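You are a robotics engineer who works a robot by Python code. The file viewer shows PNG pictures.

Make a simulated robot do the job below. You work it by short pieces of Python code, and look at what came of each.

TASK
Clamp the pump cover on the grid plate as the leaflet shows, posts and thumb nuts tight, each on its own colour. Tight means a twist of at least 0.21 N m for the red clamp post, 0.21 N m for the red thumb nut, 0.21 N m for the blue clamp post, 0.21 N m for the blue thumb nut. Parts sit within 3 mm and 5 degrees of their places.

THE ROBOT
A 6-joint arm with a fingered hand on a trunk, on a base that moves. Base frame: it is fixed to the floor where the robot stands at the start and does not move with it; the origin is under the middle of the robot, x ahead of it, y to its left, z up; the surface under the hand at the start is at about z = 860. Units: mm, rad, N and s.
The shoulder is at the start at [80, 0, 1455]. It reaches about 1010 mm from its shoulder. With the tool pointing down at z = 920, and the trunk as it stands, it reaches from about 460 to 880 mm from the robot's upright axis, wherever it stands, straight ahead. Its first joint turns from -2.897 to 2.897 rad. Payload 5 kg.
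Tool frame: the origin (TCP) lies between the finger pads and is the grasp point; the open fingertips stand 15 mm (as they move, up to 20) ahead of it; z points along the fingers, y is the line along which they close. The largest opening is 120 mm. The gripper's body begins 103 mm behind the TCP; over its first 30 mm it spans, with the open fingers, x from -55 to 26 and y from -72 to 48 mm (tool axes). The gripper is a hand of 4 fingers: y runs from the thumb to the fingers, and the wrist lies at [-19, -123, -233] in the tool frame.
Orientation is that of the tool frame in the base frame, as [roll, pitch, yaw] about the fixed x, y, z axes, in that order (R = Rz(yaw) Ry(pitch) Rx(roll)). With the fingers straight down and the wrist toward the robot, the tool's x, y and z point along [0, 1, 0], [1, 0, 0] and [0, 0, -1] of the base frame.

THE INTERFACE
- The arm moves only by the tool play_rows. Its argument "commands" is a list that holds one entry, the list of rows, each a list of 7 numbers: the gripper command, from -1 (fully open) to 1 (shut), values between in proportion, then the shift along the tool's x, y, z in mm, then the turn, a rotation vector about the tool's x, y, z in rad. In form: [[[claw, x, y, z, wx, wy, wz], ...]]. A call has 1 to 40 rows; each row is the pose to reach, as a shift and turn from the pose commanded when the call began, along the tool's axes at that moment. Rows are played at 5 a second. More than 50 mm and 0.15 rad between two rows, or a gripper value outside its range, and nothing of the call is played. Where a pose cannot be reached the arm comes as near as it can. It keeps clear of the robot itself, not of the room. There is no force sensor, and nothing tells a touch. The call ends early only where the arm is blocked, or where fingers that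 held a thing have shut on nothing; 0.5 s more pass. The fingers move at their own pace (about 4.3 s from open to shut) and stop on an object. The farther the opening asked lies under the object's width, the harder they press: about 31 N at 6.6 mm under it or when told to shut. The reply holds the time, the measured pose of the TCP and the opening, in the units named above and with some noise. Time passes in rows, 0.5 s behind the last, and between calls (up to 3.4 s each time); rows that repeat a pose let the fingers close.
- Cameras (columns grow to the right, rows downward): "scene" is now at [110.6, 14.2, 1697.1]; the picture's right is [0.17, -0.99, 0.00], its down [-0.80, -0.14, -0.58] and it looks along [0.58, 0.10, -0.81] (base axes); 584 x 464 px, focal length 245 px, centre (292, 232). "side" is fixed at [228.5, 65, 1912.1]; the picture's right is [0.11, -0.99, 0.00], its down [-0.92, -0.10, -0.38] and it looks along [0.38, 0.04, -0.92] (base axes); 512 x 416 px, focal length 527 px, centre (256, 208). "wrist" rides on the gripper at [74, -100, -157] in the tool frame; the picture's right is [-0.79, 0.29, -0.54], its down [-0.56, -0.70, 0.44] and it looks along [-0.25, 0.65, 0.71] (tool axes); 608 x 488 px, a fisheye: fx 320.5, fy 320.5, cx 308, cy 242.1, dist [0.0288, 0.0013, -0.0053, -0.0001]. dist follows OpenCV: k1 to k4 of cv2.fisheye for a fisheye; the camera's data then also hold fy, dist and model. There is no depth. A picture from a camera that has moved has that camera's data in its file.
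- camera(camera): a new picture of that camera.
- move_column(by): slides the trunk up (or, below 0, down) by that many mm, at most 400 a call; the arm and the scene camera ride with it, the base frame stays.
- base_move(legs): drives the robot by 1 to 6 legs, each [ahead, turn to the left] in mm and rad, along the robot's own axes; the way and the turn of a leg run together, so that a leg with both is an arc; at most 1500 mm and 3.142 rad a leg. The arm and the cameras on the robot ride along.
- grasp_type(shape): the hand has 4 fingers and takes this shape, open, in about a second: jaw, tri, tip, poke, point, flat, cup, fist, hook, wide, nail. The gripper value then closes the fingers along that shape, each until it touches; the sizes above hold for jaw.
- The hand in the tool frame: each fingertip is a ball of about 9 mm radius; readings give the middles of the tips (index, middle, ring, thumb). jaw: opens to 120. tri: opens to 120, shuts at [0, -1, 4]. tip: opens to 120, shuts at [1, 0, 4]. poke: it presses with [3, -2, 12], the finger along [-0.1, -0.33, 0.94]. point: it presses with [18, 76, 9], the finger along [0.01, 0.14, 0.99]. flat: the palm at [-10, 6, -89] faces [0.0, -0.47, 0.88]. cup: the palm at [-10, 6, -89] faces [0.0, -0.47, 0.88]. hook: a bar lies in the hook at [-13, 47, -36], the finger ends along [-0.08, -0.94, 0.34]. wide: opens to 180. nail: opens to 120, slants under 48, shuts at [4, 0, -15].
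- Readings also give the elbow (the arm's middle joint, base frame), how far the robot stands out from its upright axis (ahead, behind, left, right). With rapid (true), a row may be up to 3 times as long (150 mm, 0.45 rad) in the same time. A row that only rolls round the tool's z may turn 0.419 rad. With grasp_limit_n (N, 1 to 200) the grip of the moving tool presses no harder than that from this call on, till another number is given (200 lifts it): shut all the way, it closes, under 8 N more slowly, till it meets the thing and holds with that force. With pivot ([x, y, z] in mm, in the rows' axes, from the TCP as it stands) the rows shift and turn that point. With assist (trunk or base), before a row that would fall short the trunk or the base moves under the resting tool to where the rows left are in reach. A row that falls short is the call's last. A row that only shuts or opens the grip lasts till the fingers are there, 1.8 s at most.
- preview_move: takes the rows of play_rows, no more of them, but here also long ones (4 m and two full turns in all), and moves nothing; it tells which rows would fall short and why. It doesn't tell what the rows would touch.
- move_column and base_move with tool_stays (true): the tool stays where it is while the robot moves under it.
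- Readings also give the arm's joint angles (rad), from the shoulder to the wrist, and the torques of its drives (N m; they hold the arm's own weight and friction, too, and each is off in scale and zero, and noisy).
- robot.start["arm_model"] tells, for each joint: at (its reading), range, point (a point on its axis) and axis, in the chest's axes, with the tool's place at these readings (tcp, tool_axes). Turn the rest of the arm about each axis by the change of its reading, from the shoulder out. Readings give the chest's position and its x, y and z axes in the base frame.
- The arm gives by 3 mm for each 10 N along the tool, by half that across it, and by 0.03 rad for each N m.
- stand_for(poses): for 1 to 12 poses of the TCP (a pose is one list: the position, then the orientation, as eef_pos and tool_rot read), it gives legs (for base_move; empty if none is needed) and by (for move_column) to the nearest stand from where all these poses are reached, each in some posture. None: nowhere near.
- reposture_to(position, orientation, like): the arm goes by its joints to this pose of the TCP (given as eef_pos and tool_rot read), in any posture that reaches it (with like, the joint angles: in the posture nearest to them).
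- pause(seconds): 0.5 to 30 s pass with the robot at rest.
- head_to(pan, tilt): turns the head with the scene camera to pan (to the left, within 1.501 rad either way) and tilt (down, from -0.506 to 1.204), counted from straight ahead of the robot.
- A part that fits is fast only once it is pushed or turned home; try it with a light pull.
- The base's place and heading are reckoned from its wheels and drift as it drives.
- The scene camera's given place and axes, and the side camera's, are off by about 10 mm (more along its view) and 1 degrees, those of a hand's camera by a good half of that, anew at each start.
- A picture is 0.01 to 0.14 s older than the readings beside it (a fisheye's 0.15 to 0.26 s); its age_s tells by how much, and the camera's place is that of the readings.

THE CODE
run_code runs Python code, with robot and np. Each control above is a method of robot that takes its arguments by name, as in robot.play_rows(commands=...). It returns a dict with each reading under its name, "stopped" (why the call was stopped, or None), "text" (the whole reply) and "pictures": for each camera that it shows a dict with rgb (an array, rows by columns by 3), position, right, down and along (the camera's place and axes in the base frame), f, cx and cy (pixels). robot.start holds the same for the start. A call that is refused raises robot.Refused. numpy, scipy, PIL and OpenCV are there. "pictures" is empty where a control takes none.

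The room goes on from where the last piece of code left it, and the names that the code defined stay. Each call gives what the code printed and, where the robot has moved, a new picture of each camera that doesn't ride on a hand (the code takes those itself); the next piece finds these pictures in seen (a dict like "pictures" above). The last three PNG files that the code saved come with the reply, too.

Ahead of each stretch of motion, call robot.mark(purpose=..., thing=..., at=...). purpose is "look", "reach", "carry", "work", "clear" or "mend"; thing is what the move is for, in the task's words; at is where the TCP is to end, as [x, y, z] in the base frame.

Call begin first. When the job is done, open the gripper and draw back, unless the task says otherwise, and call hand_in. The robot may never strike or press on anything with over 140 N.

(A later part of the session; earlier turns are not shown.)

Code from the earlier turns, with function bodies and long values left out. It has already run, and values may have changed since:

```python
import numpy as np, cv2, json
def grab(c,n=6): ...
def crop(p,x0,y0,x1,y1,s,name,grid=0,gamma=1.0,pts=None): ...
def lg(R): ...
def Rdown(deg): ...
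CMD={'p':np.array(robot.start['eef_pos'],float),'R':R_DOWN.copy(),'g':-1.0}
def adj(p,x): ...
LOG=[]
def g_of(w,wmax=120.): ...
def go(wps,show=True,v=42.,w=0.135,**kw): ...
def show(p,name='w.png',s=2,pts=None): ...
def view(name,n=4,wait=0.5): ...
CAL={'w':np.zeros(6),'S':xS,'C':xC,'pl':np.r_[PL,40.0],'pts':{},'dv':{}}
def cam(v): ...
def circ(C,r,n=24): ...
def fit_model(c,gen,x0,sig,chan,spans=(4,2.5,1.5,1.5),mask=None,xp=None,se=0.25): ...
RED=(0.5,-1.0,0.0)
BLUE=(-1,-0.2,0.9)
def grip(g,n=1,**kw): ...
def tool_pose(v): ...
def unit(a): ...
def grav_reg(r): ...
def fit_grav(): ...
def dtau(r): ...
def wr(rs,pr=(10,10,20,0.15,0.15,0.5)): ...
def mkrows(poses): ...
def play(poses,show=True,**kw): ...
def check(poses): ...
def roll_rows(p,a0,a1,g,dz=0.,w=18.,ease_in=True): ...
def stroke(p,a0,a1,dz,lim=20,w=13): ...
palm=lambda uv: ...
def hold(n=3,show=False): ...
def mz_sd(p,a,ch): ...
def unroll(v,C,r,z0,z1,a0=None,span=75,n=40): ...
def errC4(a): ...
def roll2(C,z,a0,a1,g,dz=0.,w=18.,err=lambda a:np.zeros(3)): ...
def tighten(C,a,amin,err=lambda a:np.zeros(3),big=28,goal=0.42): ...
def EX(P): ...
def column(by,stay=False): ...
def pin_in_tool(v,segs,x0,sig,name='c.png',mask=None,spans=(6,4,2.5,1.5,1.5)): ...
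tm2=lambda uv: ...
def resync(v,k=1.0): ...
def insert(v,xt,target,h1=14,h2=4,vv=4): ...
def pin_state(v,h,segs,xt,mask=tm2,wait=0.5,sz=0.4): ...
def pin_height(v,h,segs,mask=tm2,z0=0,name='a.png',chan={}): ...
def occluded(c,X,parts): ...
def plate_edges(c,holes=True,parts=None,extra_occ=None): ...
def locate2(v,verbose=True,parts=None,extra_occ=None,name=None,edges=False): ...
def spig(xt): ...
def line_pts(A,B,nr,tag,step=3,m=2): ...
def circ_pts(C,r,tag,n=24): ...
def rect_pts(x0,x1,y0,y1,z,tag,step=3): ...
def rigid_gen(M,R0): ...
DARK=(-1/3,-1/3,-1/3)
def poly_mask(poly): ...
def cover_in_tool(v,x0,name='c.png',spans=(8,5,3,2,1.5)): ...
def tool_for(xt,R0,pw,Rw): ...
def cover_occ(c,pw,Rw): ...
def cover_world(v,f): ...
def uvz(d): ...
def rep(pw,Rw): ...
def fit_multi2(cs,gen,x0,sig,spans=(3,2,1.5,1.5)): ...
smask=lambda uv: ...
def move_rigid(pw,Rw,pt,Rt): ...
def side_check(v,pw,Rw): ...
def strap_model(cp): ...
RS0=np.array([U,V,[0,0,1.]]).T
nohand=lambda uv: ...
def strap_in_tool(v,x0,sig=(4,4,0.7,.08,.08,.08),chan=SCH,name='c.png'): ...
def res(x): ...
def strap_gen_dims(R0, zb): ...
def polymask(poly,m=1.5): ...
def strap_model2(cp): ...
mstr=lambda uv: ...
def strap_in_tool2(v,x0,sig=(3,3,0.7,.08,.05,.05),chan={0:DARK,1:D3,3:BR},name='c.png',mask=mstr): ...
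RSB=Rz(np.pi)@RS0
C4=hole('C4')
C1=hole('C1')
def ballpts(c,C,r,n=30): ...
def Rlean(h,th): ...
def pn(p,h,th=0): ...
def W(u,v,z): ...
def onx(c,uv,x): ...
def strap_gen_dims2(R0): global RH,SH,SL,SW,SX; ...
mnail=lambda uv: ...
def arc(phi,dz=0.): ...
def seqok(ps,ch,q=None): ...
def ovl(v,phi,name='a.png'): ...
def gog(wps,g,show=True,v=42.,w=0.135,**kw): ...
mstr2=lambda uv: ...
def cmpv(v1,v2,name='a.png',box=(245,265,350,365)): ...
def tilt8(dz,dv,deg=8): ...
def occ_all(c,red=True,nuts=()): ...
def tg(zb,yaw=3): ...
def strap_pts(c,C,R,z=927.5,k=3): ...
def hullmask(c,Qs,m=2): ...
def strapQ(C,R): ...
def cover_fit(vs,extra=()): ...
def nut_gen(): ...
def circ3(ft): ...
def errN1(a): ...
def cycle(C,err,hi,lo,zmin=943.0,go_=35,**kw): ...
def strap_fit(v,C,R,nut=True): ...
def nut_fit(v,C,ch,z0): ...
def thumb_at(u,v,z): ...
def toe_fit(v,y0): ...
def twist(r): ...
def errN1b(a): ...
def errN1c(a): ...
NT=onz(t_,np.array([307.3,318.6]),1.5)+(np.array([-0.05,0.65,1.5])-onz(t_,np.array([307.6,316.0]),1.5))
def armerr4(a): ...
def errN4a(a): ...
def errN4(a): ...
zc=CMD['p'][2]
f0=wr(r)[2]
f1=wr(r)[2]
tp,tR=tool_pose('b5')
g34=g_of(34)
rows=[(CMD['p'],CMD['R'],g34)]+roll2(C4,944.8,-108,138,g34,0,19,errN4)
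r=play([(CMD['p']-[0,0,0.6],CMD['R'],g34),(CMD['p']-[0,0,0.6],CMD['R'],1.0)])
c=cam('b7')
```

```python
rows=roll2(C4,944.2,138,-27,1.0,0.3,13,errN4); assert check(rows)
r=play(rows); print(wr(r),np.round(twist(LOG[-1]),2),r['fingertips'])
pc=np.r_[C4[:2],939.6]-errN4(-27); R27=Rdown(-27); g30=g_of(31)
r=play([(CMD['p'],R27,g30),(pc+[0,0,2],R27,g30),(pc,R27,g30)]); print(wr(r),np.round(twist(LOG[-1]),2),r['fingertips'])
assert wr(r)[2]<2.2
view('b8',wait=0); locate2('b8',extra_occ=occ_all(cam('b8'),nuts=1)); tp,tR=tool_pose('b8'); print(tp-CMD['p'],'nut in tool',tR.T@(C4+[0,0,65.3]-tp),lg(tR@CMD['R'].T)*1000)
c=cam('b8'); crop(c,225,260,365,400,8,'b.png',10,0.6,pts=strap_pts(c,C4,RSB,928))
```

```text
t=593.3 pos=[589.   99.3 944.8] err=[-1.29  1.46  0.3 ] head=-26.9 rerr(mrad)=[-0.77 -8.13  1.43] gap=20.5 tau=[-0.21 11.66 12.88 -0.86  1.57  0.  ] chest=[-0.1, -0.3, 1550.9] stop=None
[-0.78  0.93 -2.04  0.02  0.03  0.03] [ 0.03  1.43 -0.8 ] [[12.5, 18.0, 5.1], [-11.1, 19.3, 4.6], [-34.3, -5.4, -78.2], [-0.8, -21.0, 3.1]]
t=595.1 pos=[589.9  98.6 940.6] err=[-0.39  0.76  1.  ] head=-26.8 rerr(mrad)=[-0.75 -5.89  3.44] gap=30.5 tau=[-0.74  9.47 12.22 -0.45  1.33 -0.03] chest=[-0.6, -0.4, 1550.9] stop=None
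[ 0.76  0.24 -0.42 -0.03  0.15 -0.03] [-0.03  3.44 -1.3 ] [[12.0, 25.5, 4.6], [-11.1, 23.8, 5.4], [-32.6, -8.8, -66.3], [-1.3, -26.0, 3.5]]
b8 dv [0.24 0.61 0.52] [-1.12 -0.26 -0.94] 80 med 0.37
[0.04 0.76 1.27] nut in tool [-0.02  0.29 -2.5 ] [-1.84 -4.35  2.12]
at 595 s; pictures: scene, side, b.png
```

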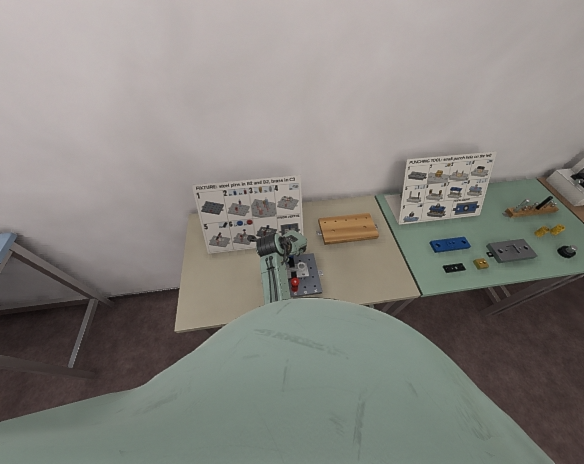

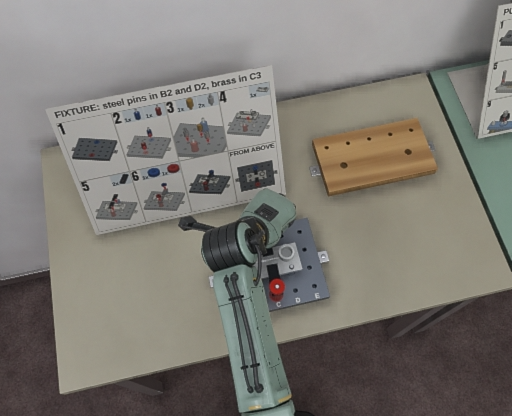

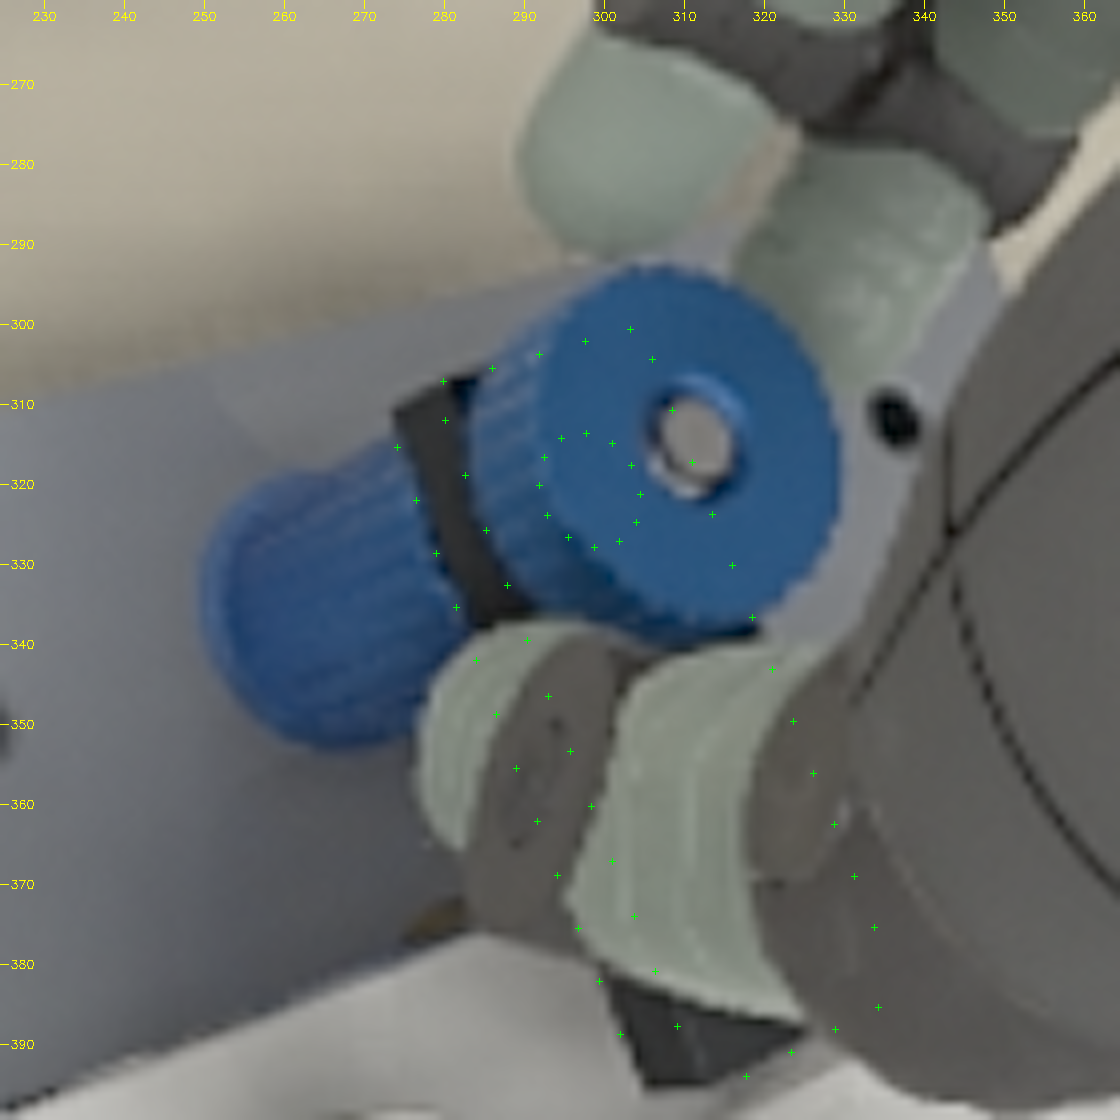

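```python
a=-52.
r=play([(pc,R27,1.0)]+roll2(C4,939.6,-27,a,1.0,-0.1,8,errN4),grasp_limit_n=200); print('  ',a,wr(r),np.round(twist(LOG[-1]),2),r['fingertips'])
while a>-86:
    m,ye,th=twist(LOG[-1])
    if (m>0.37 and ye>12.5) or th<-7: break
    st=min(10 if (m>0.2 or ye>9) else 18,a+87)
    r=play(roll2(C4,939.5,a,a-st,1.0,0,7,errN4)); a-=st; print('  ',a,wr(r),np.round(twist(LOG[-1]),2),r['fingertips'])
view('b9'); print(wr(LOG[-2:])); locate2('b9',extra_occ=occ_all(cam('b9'),nuts=1)); tp,tR=tool_pose('b9'); print(tp-CMD['p'],lg(tR@CMD['R'].T)*1000)
c=cam('b9'); crop(c,225,260,365,400,8,'b.png',10,0.6,pts=strap_pts(c,C4,RSB,928))
S=adj(grab('side',8),CAL['S']); crop(S,230,215,310,310,12,'s.png',10,0.8,pts=np.vstack([strap_pts(S,C4,RSB,k=7),strap_pts(S,C1,RS0,k=7)]))
```

```text
t=597.6 pos=[589.8  99.9 940. ] err=[-0.48  1.93  0.5 ] head=-51.9 rerr(mrad)=[-1.08  0.42  1.78] gap=17.6 tau=[ 1.62 12.93 12.17 -1.7   0.54  0.14] chest=[-0.7, 0.1, 1549.6] stop=None
   -52.0 [-0.84  3.28 -2.42 -0.12 -0.07  0.2 ] [ 0.2   1.78 -2.6 ] [[12.1, 17.2, 4.1], [-12.6, 19.4, 3.5], [-32.9, -4.9, -77.7], [-2.6, -20.0, 2.9]]
t=599.0 pos=[589.7  99.4 940.1] err=[-0.59  1.36  0.6 ] head=-69.6 rerr(mrad)=[-4.66 -0.65  6.94] gap=16.7 tau=[ 1.47 14.4  11.56 -1.47  0.4   0.32] chest=[-0.7, -0.1, 1549.6] stop=None
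   -70.0 [-2.11  2.28 -1.05 -0.17 -0.08  0.34] [ 0.34  6.94 -4.2 ] [[11.8, 16.5, 4.7], [-12.4, 18.1, 3.3], [-32.9, -4.9, -77.7], [-4.2, -20.3, 2.5]]
t=599.9 pos=[591.6  99.4 939.1] err=[ 1.3   1.33 -0.4 ] head=-79.1 rerr(mrad)=[ 2.11 -2.66 16.47] gap=16.6 tau=[ 1.78 14.86 11.17 -1.29 -0.05  0.38] chest=[-0.6, -0.1, 1549.6] stop=None
   -80.0 [-1.52  2.29 -0.98 -0.24 -0.14  0.48] [ 0.48 16.47 -3.  ] [[11.8, 16.5, 4.7], [-12.4, 18.1, 3.3], [-32.9, -4.9, -77.7], [-3.0, -20.4, 2.6]]
t=600.4 pos=[591.6  99.4 939.2] err=[ 1.3   1.33 -0.3 ] head=-78.9 rerr(mrad)=[ 2.11 -2.66 18.47] gap=16.6 tau=[-0.05 15.4  11.76 -1.27  0.11  0.36] chest=[0.3, 0.0, 1550.4] stop=None
[-1.22  1.46 -1.84 -0.21 -0.07  0.44]
b9 dv [-0.29  0.15  0.05] [-0.41 -0.35  0.37] 90 med 0.21
[-0.29  0.86  0.39] [ 1.13 -1.91 13.6 ]
at 600 s; pictures: scene, side, b.png, s.png
```

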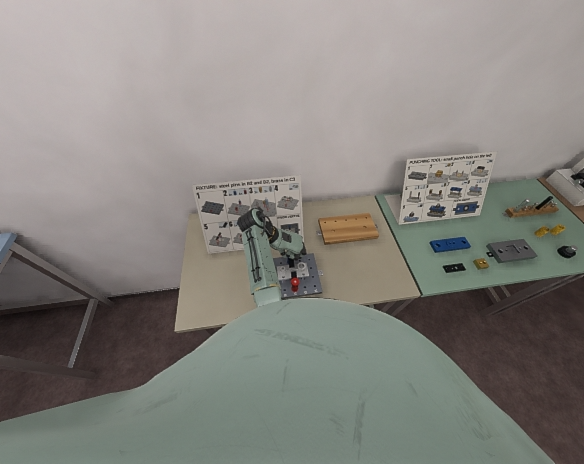

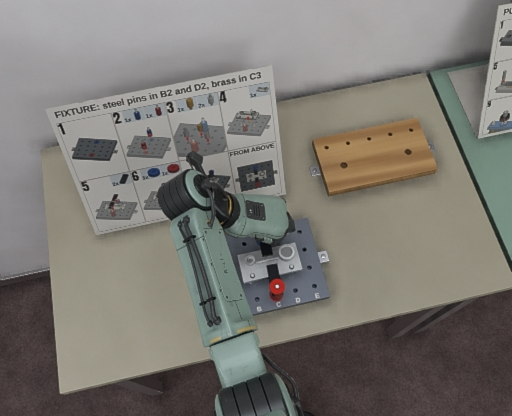

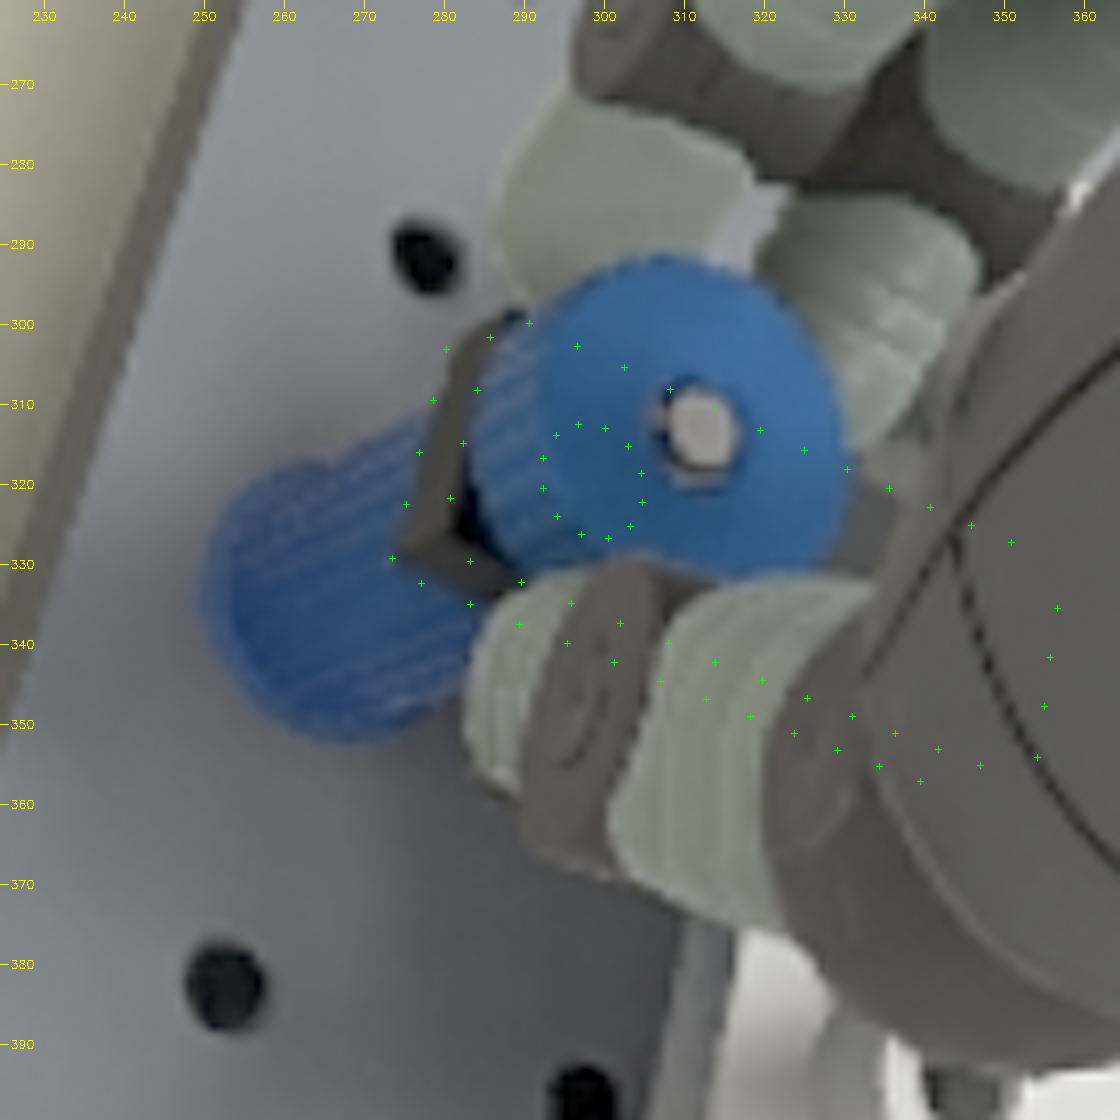

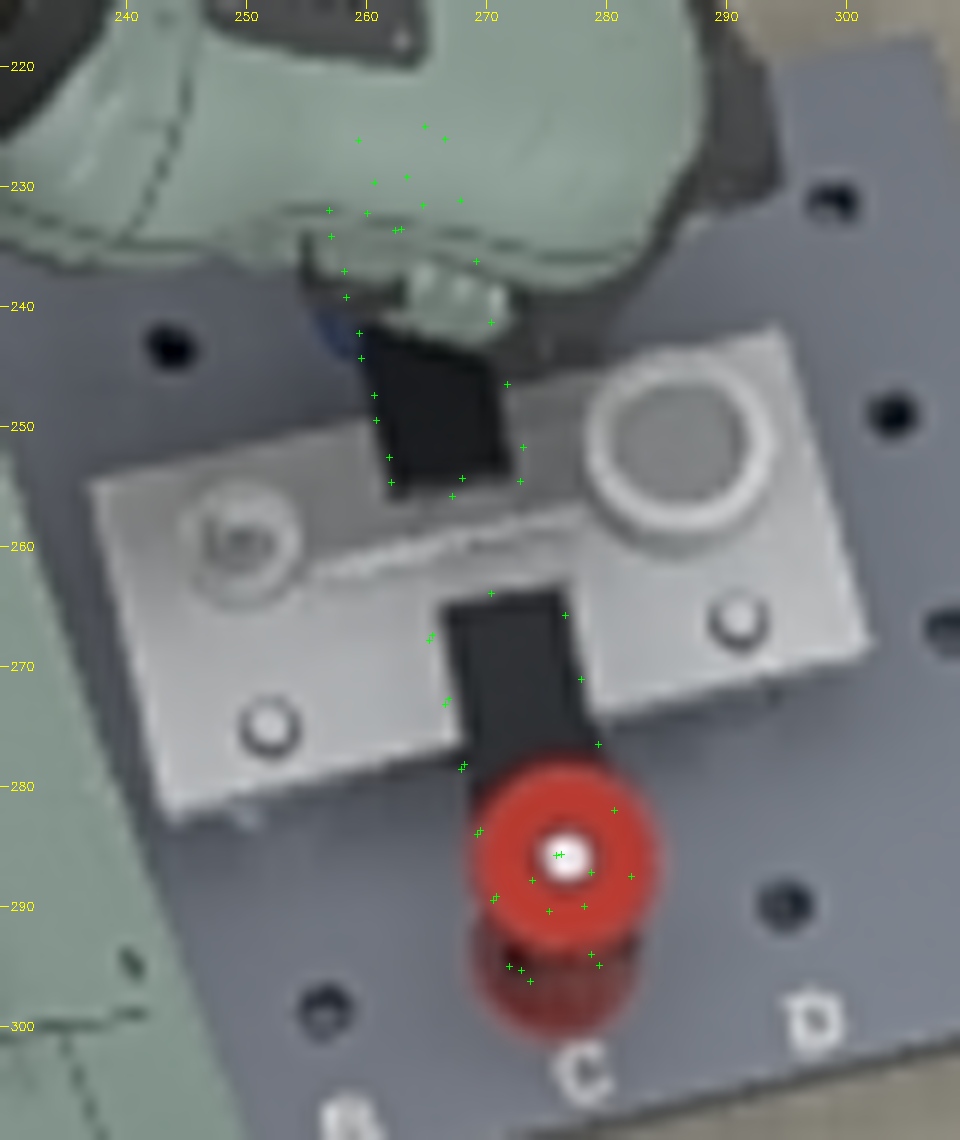

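```python
p0=CMD['p'].copy(); pe=W(-30,150,1020)
robot.mark(purpose='clear',thing='blue thumb nut',at=[float(a) for a in pe])
r=grip(g_of(40))
r=go([(p0+[0,0,26],None,None,12),(W(45,25,990),None,g_of(70)),(pe,-80,-1.0,30)])
view('z1'); locate2('z1',extra_occ=occ_all(cam('z1'),nuts=1)); c=cam('z1'); show(c,'w.png'); print(LOG[-1]['finger_gap'])
S=adj(grab('side',10),CAL['S']); crop(S,225,210,315,315,10,'s.png',10,0.8,pts=np.vstack([strap_pts(S,C4,RSB,k=7),strap_pts(S,C1,RS0,k=7)]))
for nm,C,R,ch in (('red',C1,RS0,RED),('blue',C4,RSB,BLUE)):
    strap_fit('z1',C,R)
    hm=hullmask(S,[np.vstack([circ(C+[0,0,h],16,16) for h in (52,68)])],1.5)
    F=fit_model(S,rigid_gen(strap_model2,R),np.r_[C[:2],928,0,0,0],[.4,.4,.3,.003,.003,.1],{0:DARK,1:None,3:None},spans=(1.5,1.5,1.2),mask=hm); print(nm,'strap by side camera',uvz(F['x'][:3]-C),np.degrees(F['x'][5]).round(2),F['n'])
    F=fit_model(c,nut_gen(),np.r_[C[:2],933.5,943.4,14.6],[.3,.3,3,3,.3],{0:ch}); print(nm,'nut',F['x'][:2]-C[:2],F['x'][2:4]-C[2],F['med'].round(2),F['n'])
cover_fit(['z1','b3'])
```

```text
t=602.1 pos=[591.2  99.2 940.4] err=[0.9  1.13 0.9 ] head=-79.7 rerr(mrad)=[ 2.73 -0.53  5.47] gap=41.1 tau=[-0.91 13.52 10.8  -0.74  0.14 -0.03] chest=[0.2, -0.1, 1550.4] stop=None
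PREVIEW would fall short: row 6, 7, 8, 9, 10 (row 6: joint 5 at its end (1 is at the shoulder); short by 28.0 mm and 0.0 rad; no clear posture reaches the last pose from here; it does with the base -200.0 mm ahead and 0.0 to the left; it does with the tool turned by [0.436, -0.297, 0.0] rad about the base axes; with assist the robot looks for a place from which the rows are in reach)
fingertips at the last pose, as now bent (base frame): [[473.0, 186.0, 1017.0], [451.0, 182.0, 1018.0], [424.0, 215.0, 1088.0], [452.0, 242.0, 1019.0]]
Traceback (most recent call last):
  File "code157", line 5, in <module>
    r=go([(p0+[0,0,26],None,None,12),(W(45,25,990),None,g_of(70)),(pe,-80,-1.0,30)])
  File "code8", line 47, in go
    if 'assist' not in kw and not check(ps): raise RuntimeError('not in reach')
                                             ^^^^^^^^^^^^^^^^^^^^^^^^^^^^^^^^^^
RuntimeError: not in reach
at 602 s; pictures: scene, side
```

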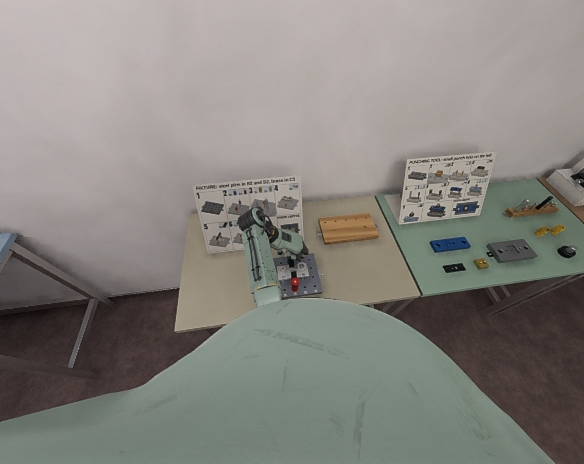

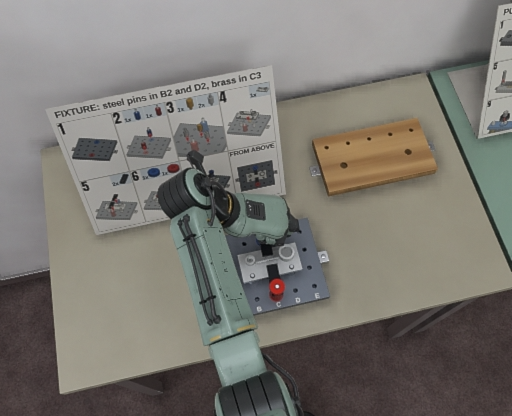

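```python
pe=W(-10,150,1020)
robot.mark(purpose='clear',thing='blue thumb nut',at=[float(a) for a in pe])
r=go([(p0+[0,0,26],None,None,12),(W(48,25,990),-70,g_of(70)),(pe,-42,-1.0,24)])
view('z1',wait=1.0); locate2('z1',extra_occ=occ_all(cam('z1'),nuts=1)); c=cam('z1'); show(c,'w.png'); print(LOG[-1]['finger_gap'])
S=adj(grab('side',10),CAL['S']); crop(S,225,210,315,315,10,'s.png',10,0.8,pts=np.vstack([strap_pts(S,C4,RSB,k=7),strap_pts(S,C1,RS0,k=7)]))
for nm,C,R,ch in (('red',C1,RS0,RED),('blue',C4,RSB,BLUE)):
    hm=hullmask(S,[np.vstack([circ(C+[0,0,h],16,16) for h in (52,68)])],1.5)
    F=fit_model(S,rigid_gen(strap_model2,R),np.r_[C[:2],928,0,0,0],[.4,.4,.3,.003,.003,.1],{0:DARK,1:None,3:None},spans=(1.5,1.5,1.2),mask=hm); print(nm,'strap by side camera',uvz(F['x'][:3]-C),np.degrees(F['x'][5]).round(2),F['n'])
try:
    strap_fit('z1',C4,RSB)
    for nm,v,C,ch in (('red','b7',C1,RED),('blue','z1',C4,BLUE)):
        F=fit_model(cam(v),nut_gen(),np.r_[C[:2],933.5,943.4,14.6],[.3,.3,3,3,.3],{0:ch}); print(nm,'nut',F['x'][:2]-C[:2],F['x'][2:4]-C[2],F['med'].round(2),F['n'])
    cover_fit(['z1','b7'])
except Exception as e: print('fit failed',e)
```

```text
t=604.8 pos=[ 477.2  218.8 1022.5] err=[0.69 0.39 2.5 ] head=-42.0 rerr(mrad)=[ 0.35 -1.11  0.24] gap=87.9 tau=[-0.17  9.33 11.14 -0.65  0.75  0.03] chest=[0.4, -0.2, 1550.4] stop=None
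t=605.8 pos=[ 477.3  218.9 1022.7] err=[0.79 0.49 2.7 ] head=-42.0 rerr(mrad)=[ 1.14 -0.23  0.24] gap=113.3 tau=[-0.4   9.52 10.7  -0.72  0.78 -0.06] chest=[0.2, 0.0, 1550.4] stop=None
z1 dv [ 0.06 -0.16  0.12] [ 0.02 -0.04 -0.51] 48 med 0.24
113.3
red strap by side camera [-0.35  0.3  49.83] -2.1 45
blue strap by side camera [ 0.7   0.23 50.01] -1.39 48
z1 strap [-0.   -0.03 49.86] rot [ 0.   -0.02 -2.29] 0.08 4
red nut [0.22 0.34] [55.5  65.44] 0.13 48
blue nut [0.04 0.02] [54.89 65.62] 0.14 32
numpy/_core/fromnumeric.py:3860: RuntimeWarning: Mean of empty slice.
  return _methods._mean(a, axis=axis, dtype=dtype,
numpy/_core/_methods.py:144: RuntimeWarning: invalid value encountered in scalar divide
  ret = ret.dtype.type(ret / rcount)
['z1', 'b7'] cover [-0.47 -0.05 34.34] rot uvz [-0.02 -1.16  0.08] [(np.float64(nan), 0), (np.float64(0.14), 106)]
at 607 s; pictures: scene, side, w.png, s.png
```

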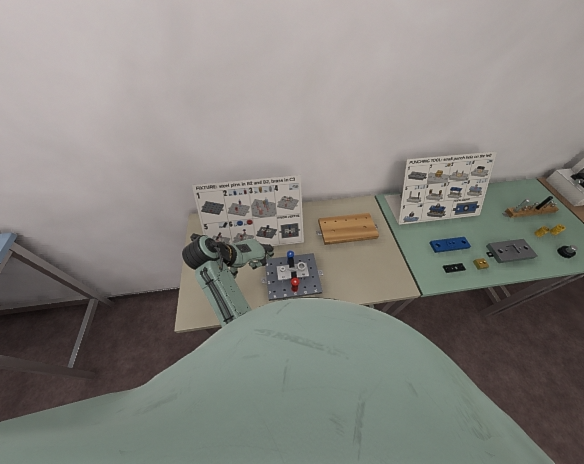

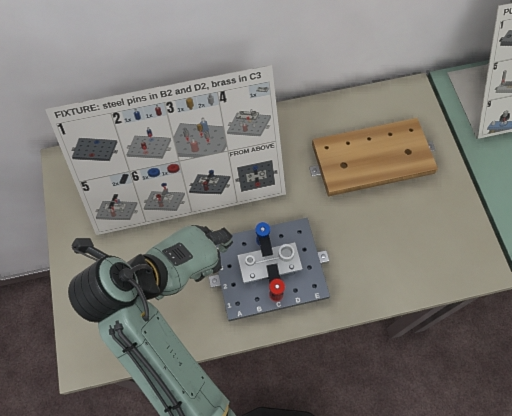

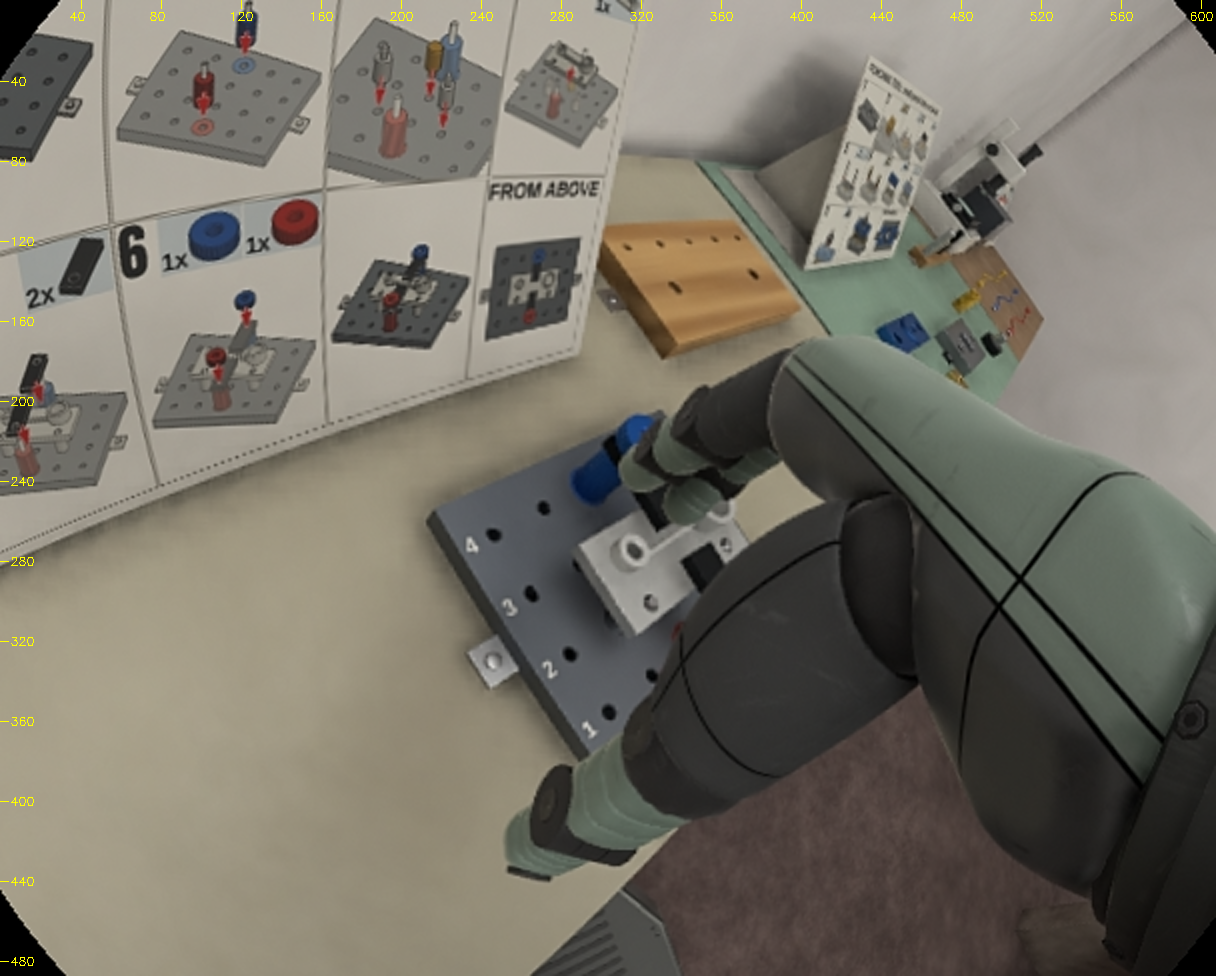

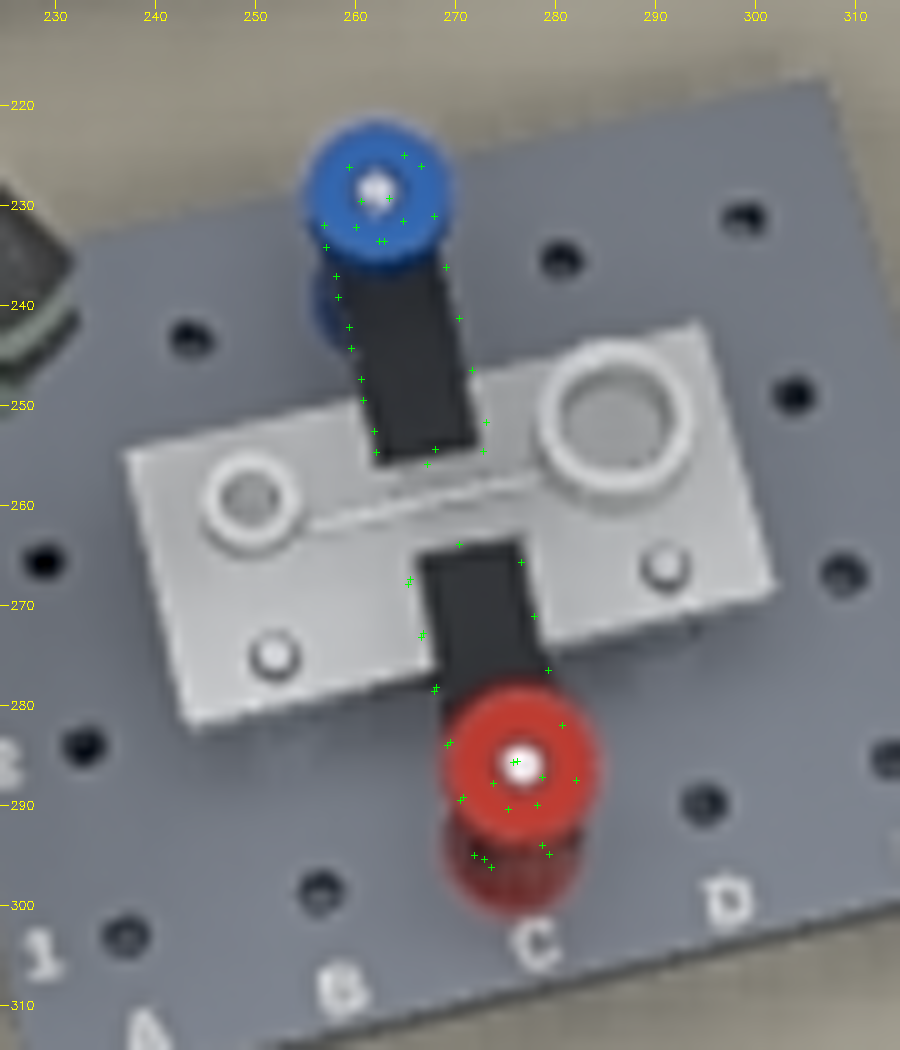

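Request:
hand_in()

```text
Handed in.
```

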